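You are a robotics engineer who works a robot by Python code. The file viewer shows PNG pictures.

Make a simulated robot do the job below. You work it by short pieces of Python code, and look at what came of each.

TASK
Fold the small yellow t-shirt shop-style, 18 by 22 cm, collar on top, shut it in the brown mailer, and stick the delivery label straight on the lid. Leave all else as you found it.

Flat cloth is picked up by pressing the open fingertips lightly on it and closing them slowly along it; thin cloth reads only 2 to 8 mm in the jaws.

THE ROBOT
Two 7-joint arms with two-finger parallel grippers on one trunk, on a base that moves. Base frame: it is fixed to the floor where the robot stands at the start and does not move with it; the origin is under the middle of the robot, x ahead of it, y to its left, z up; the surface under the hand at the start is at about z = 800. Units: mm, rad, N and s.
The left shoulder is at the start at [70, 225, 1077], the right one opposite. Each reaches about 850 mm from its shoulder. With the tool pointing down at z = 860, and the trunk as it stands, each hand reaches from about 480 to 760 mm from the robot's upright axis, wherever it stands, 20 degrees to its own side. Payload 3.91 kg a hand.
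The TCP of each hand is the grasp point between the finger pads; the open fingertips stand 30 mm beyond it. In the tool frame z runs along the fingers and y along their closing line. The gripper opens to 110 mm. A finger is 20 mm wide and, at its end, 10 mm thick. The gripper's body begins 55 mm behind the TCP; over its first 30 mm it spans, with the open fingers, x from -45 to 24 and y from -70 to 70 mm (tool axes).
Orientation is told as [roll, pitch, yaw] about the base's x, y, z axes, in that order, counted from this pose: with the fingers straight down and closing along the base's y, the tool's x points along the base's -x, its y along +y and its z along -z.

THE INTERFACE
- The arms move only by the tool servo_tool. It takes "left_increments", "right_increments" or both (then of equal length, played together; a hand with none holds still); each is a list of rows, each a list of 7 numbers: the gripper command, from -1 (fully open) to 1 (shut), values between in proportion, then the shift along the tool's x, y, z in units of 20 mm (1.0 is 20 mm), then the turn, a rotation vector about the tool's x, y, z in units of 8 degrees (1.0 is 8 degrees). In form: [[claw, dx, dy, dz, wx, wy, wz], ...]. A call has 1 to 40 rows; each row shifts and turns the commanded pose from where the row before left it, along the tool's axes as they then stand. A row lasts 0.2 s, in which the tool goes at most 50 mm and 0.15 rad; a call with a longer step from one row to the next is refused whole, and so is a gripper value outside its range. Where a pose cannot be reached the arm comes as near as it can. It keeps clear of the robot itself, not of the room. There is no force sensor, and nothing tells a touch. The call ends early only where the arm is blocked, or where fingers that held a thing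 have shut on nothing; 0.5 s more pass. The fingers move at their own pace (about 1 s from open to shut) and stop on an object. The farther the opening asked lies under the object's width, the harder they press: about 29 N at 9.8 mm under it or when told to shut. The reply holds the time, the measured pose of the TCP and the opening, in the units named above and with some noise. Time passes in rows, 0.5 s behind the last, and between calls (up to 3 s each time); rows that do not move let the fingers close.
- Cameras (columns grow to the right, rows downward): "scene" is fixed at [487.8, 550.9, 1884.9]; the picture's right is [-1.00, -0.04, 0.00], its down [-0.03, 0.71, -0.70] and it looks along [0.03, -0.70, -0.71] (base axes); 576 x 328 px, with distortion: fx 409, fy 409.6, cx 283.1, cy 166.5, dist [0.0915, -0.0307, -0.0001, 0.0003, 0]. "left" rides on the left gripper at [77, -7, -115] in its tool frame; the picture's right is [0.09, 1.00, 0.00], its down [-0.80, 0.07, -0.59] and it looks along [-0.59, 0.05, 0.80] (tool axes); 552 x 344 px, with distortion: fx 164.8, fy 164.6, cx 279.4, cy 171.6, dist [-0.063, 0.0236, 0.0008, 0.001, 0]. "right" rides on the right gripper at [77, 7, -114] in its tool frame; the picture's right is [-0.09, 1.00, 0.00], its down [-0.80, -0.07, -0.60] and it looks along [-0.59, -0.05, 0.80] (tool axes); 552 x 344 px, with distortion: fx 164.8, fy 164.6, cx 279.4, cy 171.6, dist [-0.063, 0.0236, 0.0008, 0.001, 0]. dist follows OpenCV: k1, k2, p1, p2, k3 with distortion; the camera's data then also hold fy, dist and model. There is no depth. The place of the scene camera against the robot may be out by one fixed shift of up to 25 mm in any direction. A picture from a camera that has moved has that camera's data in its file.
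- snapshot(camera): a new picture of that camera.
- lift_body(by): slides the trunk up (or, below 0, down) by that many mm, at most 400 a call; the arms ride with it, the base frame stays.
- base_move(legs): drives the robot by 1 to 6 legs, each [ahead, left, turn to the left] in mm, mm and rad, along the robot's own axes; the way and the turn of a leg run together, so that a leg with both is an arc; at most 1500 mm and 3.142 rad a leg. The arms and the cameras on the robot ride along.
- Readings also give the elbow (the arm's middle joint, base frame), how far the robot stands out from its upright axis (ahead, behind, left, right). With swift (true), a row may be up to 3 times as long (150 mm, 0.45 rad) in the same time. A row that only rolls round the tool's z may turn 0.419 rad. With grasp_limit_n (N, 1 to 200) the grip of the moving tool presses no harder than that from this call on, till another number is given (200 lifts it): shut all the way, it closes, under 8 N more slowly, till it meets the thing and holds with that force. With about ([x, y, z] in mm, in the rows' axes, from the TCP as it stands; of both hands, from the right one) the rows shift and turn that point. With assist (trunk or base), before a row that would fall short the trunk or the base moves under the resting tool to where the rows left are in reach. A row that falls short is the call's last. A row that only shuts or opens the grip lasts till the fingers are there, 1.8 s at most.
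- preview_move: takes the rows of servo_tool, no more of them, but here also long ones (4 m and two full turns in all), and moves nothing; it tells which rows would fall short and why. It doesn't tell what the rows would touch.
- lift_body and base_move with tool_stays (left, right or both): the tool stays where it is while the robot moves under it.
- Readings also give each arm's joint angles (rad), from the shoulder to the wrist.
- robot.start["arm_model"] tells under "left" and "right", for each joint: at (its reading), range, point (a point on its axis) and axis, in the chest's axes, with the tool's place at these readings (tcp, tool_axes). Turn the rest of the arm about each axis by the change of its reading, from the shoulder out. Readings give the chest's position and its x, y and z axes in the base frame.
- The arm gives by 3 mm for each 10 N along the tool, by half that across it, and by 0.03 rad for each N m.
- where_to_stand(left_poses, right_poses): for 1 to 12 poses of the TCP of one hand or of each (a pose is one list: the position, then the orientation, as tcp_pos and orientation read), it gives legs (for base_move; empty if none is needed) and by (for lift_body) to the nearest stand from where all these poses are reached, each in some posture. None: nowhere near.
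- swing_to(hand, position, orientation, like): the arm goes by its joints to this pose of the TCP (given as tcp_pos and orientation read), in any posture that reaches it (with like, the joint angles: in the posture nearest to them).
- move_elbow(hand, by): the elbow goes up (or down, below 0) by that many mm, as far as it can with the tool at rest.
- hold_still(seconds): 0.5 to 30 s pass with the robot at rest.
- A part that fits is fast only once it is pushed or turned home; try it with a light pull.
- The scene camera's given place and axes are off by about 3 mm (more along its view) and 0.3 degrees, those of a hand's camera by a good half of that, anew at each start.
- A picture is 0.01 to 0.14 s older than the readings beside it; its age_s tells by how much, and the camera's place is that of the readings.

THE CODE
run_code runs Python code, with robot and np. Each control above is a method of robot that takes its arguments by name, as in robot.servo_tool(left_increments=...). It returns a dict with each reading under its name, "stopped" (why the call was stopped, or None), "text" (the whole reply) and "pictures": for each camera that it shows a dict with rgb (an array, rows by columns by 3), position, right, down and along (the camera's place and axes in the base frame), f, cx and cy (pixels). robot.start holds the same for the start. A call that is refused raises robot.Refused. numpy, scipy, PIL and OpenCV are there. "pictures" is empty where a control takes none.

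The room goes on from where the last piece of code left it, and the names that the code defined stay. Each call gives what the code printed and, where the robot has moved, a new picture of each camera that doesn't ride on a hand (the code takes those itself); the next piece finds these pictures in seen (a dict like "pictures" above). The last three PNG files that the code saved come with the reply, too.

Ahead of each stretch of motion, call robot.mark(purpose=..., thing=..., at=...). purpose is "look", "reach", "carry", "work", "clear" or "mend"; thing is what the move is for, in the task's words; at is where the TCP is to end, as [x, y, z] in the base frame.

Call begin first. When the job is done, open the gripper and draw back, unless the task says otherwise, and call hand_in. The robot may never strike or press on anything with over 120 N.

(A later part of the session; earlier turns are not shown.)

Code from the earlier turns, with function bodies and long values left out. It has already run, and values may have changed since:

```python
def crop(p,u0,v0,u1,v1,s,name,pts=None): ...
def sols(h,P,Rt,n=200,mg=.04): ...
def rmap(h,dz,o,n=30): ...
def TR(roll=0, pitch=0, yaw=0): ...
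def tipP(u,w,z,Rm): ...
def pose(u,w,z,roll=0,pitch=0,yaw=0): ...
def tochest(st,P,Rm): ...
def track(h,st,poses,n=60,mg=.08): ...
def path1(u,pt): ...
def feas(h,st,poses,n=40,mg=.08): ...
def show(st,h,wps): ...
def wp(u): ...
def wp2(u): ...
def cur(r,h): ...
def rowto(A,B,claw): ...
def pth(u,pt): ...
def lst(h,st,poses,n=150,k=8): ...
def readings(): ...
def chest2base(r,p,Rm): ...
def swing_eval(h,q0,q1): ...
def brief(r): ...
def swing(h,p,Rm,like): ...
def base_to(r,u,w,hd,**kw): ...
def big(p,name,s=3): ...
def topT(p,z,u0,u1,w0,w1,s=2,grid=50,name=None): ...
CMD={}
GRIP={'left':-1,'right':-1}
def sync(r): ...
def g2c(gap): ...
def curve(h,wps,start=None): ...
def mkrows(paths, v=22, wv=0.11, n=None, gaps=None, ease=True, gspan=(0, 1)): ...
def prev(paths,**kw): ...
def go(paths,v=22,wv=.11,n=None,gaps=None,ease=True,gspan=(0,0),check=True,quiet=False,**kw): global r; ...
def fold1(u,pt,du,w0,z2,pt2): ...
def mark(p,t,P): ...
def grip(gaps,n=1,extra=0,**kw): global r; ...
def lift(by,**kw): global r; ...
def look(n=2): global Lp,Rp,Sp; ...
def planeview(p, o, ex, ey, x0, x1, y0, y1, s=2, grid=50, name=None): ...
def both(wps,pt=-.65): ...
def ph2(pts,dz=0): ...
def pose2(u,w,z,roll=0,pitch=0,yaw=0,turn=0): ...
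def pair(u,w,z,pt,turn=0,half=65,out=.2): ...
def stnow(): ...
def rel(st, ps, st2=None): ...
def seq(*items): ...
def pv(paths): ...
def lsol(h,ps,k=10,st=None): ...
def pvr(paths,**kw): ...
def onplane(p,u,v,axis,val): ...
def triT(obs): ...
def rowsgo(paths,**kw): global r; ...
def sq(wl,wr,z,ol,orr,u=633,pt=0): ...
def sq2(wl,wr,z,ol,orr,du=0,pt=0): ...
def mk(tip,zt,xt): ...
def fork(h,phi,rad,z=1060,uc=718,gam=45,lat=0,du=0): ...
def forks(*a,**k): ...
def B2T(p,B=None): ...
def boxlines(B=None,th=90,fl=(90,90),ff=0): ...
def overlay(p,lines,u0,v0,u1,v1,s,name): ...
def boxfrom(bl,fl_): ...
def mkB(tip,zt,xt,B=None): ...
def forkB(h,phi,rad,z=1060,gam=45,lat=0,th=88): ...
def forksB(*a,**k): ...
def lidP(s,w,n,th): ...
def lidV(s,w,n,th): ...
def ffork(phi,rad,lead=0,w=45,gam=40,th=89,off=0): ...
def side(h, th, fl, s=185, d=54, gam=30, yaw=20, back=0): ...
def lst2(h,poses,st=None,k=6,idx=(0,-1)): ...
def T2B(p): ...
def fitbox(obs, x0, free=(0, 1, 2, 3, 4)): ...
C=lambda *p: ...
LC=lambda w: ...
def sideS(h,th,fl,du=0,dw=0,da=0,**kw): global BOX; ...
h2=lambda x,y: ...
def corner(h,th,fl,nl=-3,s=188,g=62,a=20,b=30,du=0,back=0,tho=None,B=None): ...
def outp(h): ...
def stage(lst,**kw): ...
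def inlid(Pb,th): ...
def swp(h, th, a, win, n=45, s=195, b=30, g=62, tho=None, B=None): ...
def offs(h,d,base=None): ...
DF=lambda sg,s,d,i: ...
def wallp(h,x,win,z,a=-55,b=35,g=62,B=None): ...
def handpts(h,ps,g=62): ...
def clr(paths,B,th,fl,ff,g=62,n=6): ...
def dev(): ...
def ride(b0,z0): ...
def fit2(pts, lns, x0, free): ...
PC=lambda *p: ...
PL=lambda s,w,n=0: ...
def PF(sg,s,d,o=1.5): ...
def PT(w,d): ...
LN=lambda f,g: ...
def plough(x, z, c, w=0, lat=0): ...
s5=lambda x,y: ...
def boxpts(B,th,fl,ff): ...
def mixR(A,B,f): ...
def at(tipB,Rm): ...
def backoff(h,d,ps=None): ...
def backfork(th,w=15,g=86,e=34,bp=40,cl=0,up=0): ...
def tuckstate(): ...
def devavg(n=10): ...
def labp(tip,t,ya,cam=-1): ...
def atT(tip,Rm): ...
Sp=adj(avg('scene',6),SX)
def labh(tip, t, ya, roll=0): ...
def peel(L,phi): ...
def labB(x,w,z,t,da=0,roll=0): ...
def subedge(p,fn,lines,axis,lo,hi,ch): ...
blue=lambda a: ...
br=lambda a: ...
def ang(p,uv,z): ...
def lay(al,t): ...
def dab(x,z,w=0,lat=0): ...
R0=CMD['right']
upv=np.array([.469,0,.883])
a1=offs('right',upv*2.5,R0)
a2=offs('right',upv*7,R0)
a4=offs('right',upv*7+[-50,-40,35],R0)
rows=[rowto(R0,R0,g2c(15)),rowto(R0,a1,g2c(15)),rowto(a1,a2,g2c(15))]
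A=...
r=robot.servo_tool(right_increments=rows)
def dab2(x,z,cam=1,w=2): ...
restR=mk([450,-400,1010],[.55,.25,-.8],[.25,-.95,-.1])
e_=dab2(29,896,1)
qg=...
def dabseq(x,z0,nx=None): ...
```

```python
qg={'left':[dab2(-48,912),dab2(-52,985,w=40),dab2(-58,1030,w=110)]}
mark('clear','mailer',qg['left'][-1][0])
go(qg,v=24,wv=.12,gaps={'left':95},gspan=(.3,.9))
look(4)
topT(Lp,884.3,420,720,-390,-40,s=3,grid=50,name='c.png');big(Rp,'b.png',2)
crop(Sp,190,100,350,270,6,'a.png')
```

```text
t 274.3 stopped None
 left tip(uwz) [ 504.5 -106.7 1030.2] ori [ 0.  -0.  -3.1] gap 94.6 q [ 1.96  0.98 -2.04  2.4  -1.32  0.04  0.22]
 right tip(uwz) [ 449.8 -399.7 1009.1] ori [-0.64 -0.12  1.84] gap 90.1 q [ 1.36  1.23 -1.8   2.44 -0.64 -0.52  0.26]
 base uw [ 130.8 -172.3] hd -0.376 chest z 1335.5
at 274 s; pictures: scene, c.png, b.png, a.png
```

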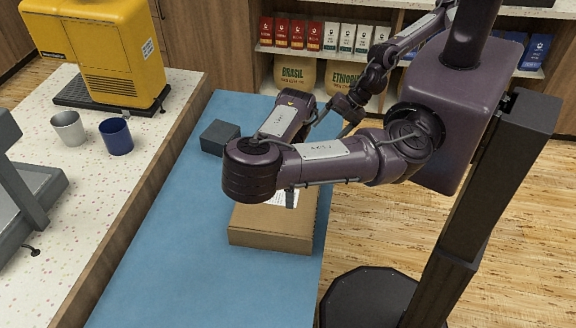

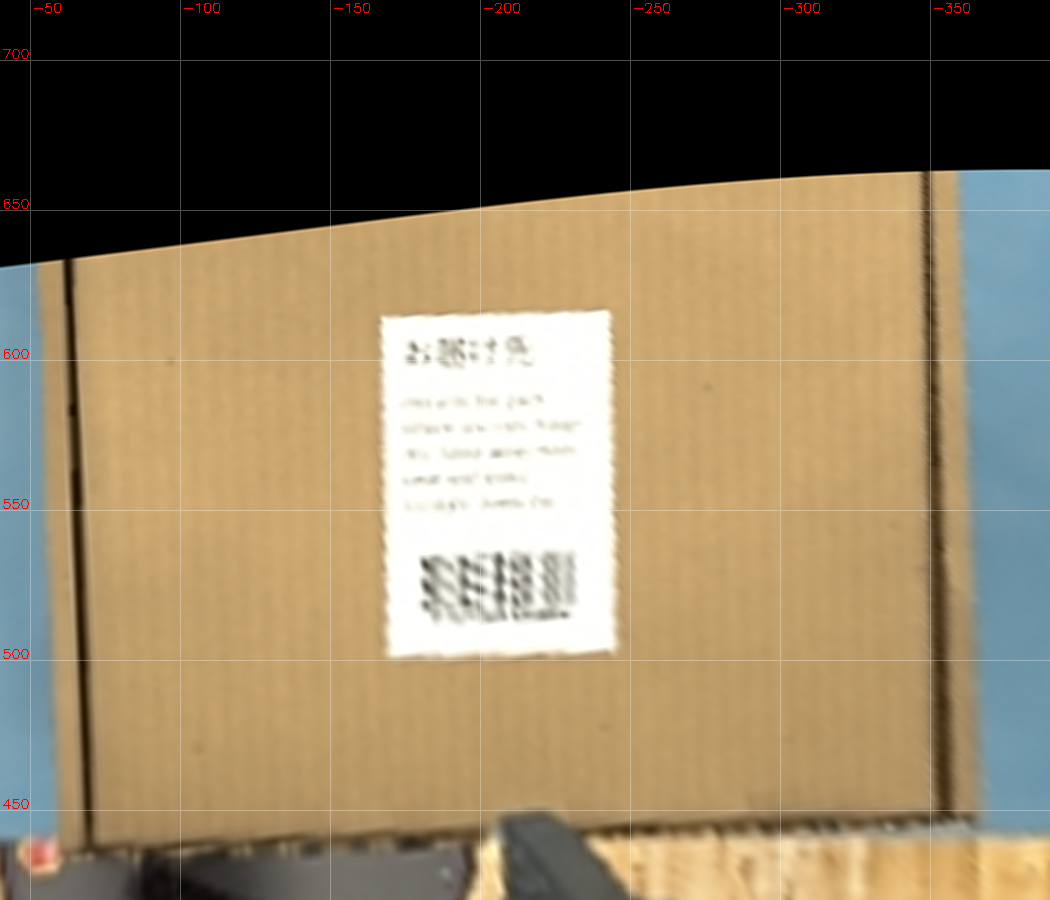

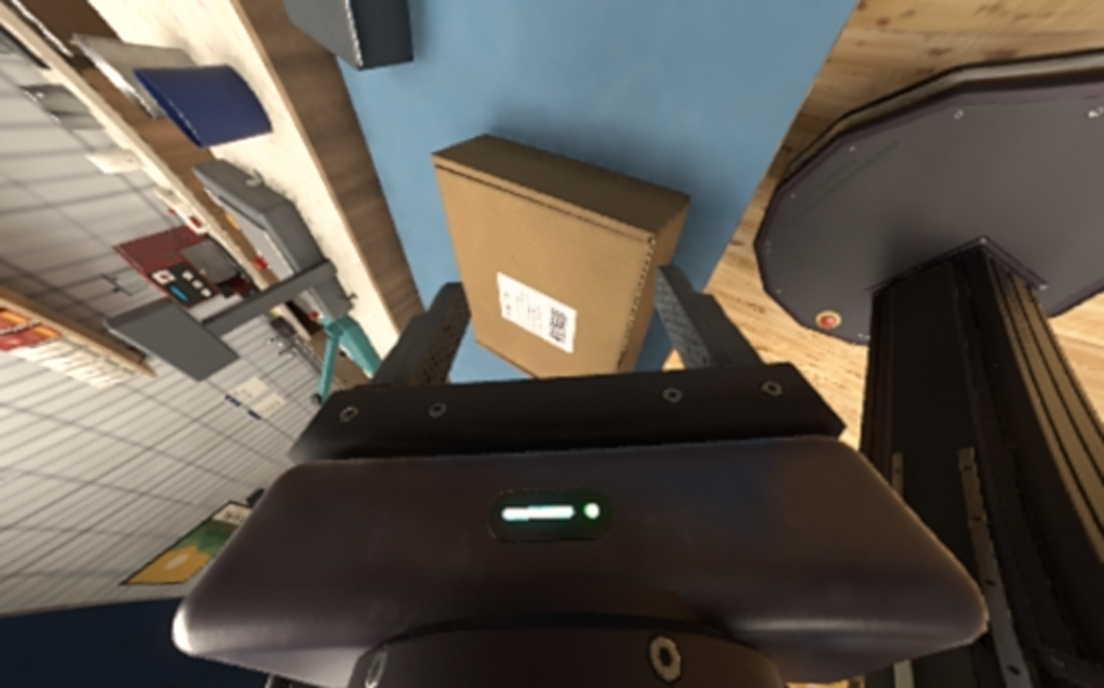

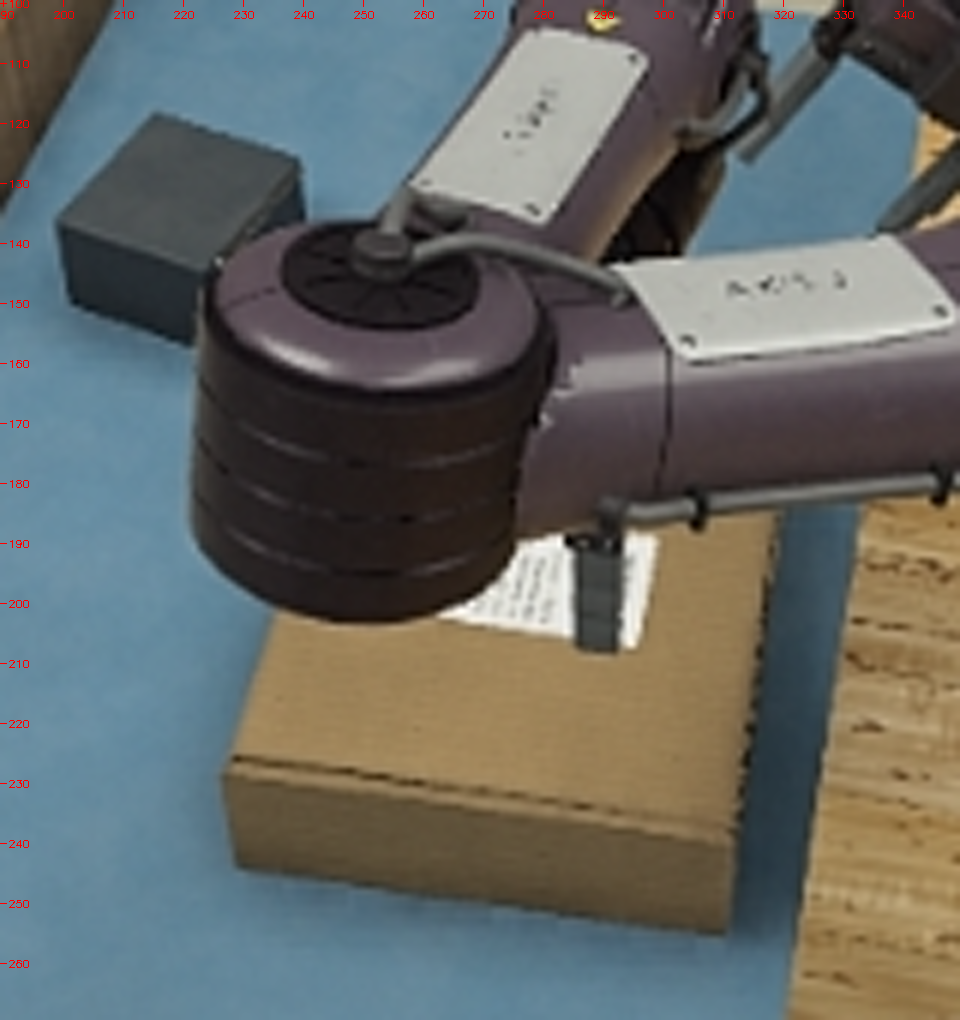

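```python
BOX=dict(u=566.0,w=-211.5,a=0.036);BH=dict(u=582.0,w=-470.0,a=0.0)
def pushp(wc,z,B=None,lat=28):
    l=np.radians(lat);return mkB([0,wc+10*np.cos(l),z],[0,-np.sin(l),-np.cos(l)],[0,np.cos(l),-np.sin(l)],B)
p1=pushp(178,880);p2=pushp(162,846)
qa={'left':[at([-25,175,965],mixR(CMD['left'],p2,.6)),p1,p2]}
qb={'left':[pushp(153,844),pushp(155,844,BH)]}
clr(qa,BOX,0,89,90,g=95)
print(pvr({'left':qa['left']+qb['left']+[pushp(185,880,BH),pushp(230,1000,BH)]},v=32,wv=.14))
```

```text
left [145 132 120 108  95  82  66  51  38  25  23  20  20  21  21  22]
every row is in reach
at 274 s; pictures: scene
```

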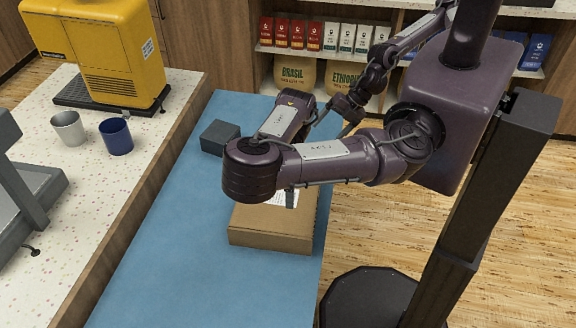

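```python
mark('reach','mailer',p2[0])
go(qa,v=28,wv=.135,quiet=True)
mark('carry','mailer',qb['left'][-1][0])
go(qb,v=17,wv=.1,quiet=True)
qc={'left':[pushp(180,870,BH),pushp(225,960,BH),pushp(250,1020,BH)]}
mark('clear','mailer',qc['left'][-1][0])
go(qc,v=26,wv=.1)
look(4)
big(Sp,'a.png',2);topT(Lp,884.3,420,760,-660,-280,s=3,grid=50,name='c.png');big(Rp,'b.png',2)
```

```text
t 285.9 stopped None
 left tip(uwz) [ 580.9 -211.4 1019.8] ori [-0.   -0.49 -1.57] gap 94.6 q [ 1.63  1.12 -1.84  2.14 -0.89  0.    1.36]
 right tip(uwz) [ 449.6 -399.4 1009.2] ori [-0.64 -0.12  1.84] gap 90.1 q [ 1.39  1.23 -1.83  2.44 -0.63 -0.52  0.26]
 base uw [ 130.8 -172.3] hd -0.376 chest z 1335.3
at 286 s; pictures: scene, a.png, c.png, b.png
```

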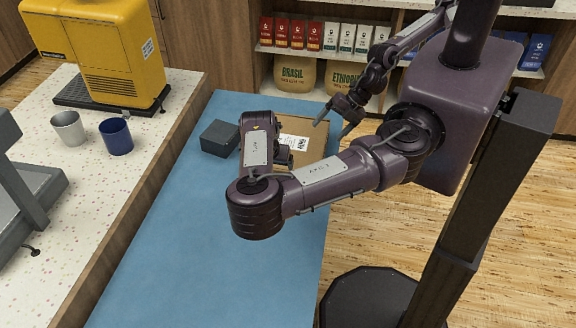

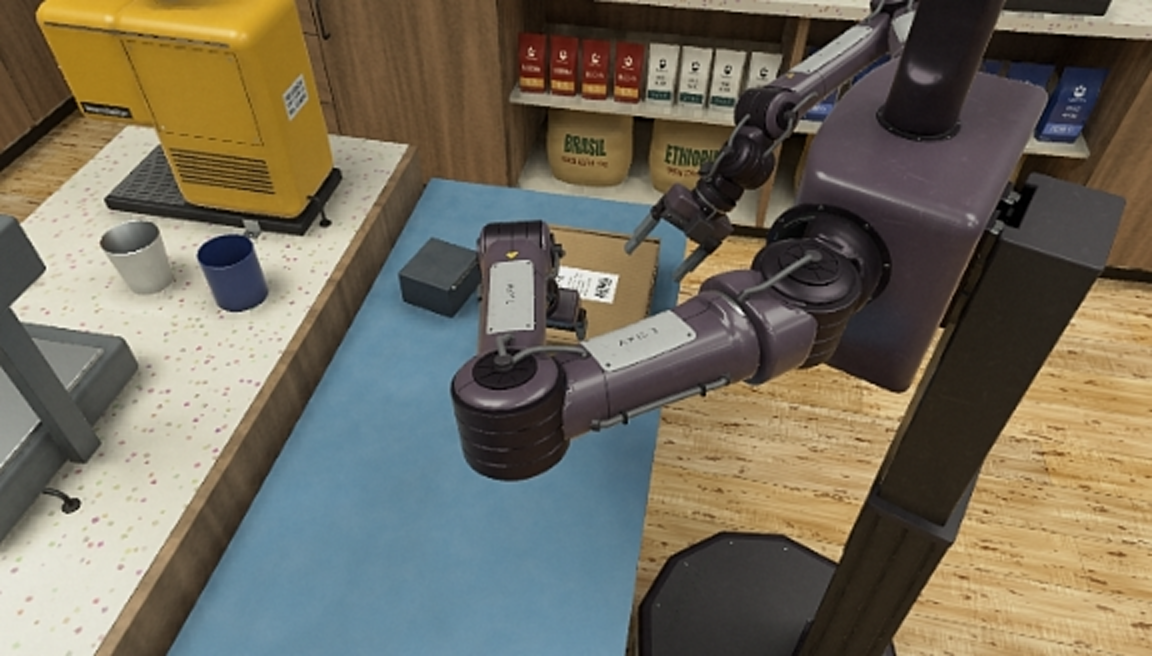

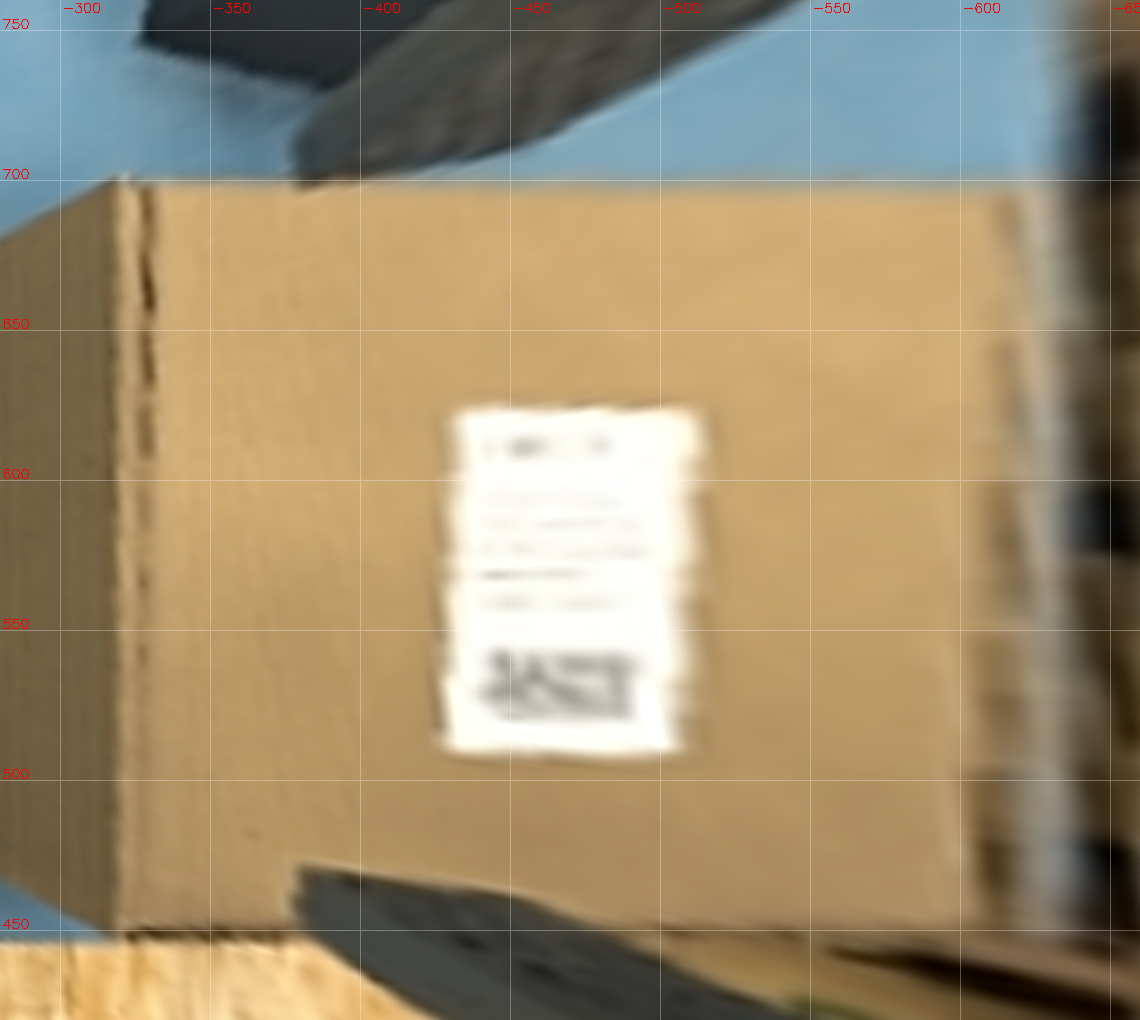

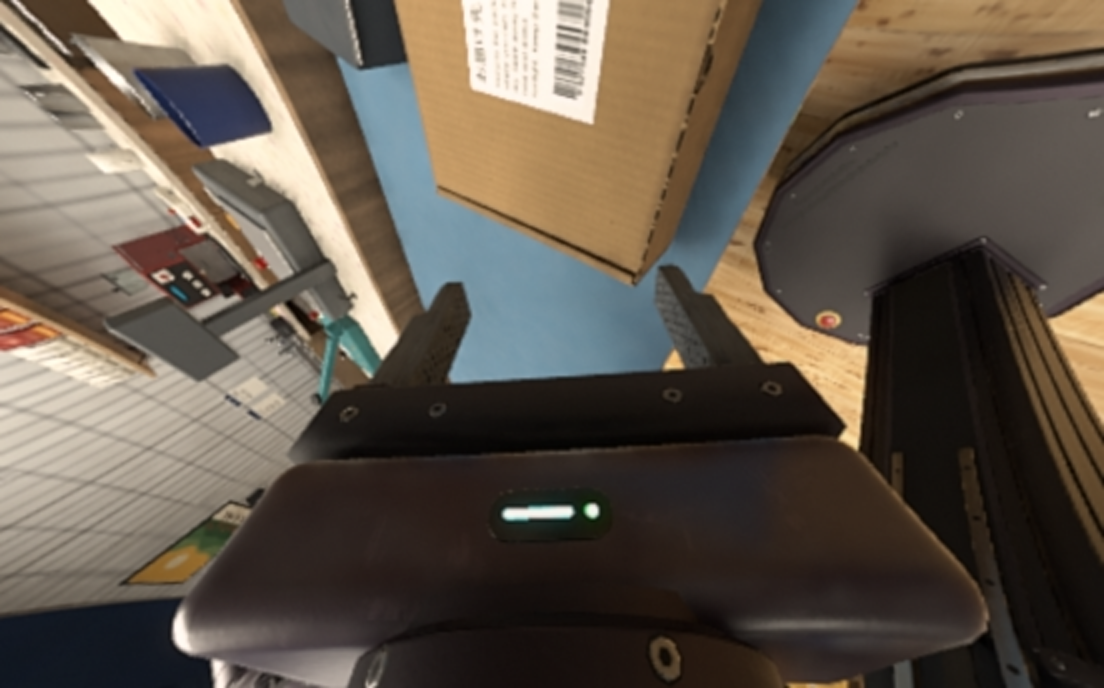

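Request:
hand_in()

```text
Handed in.
```

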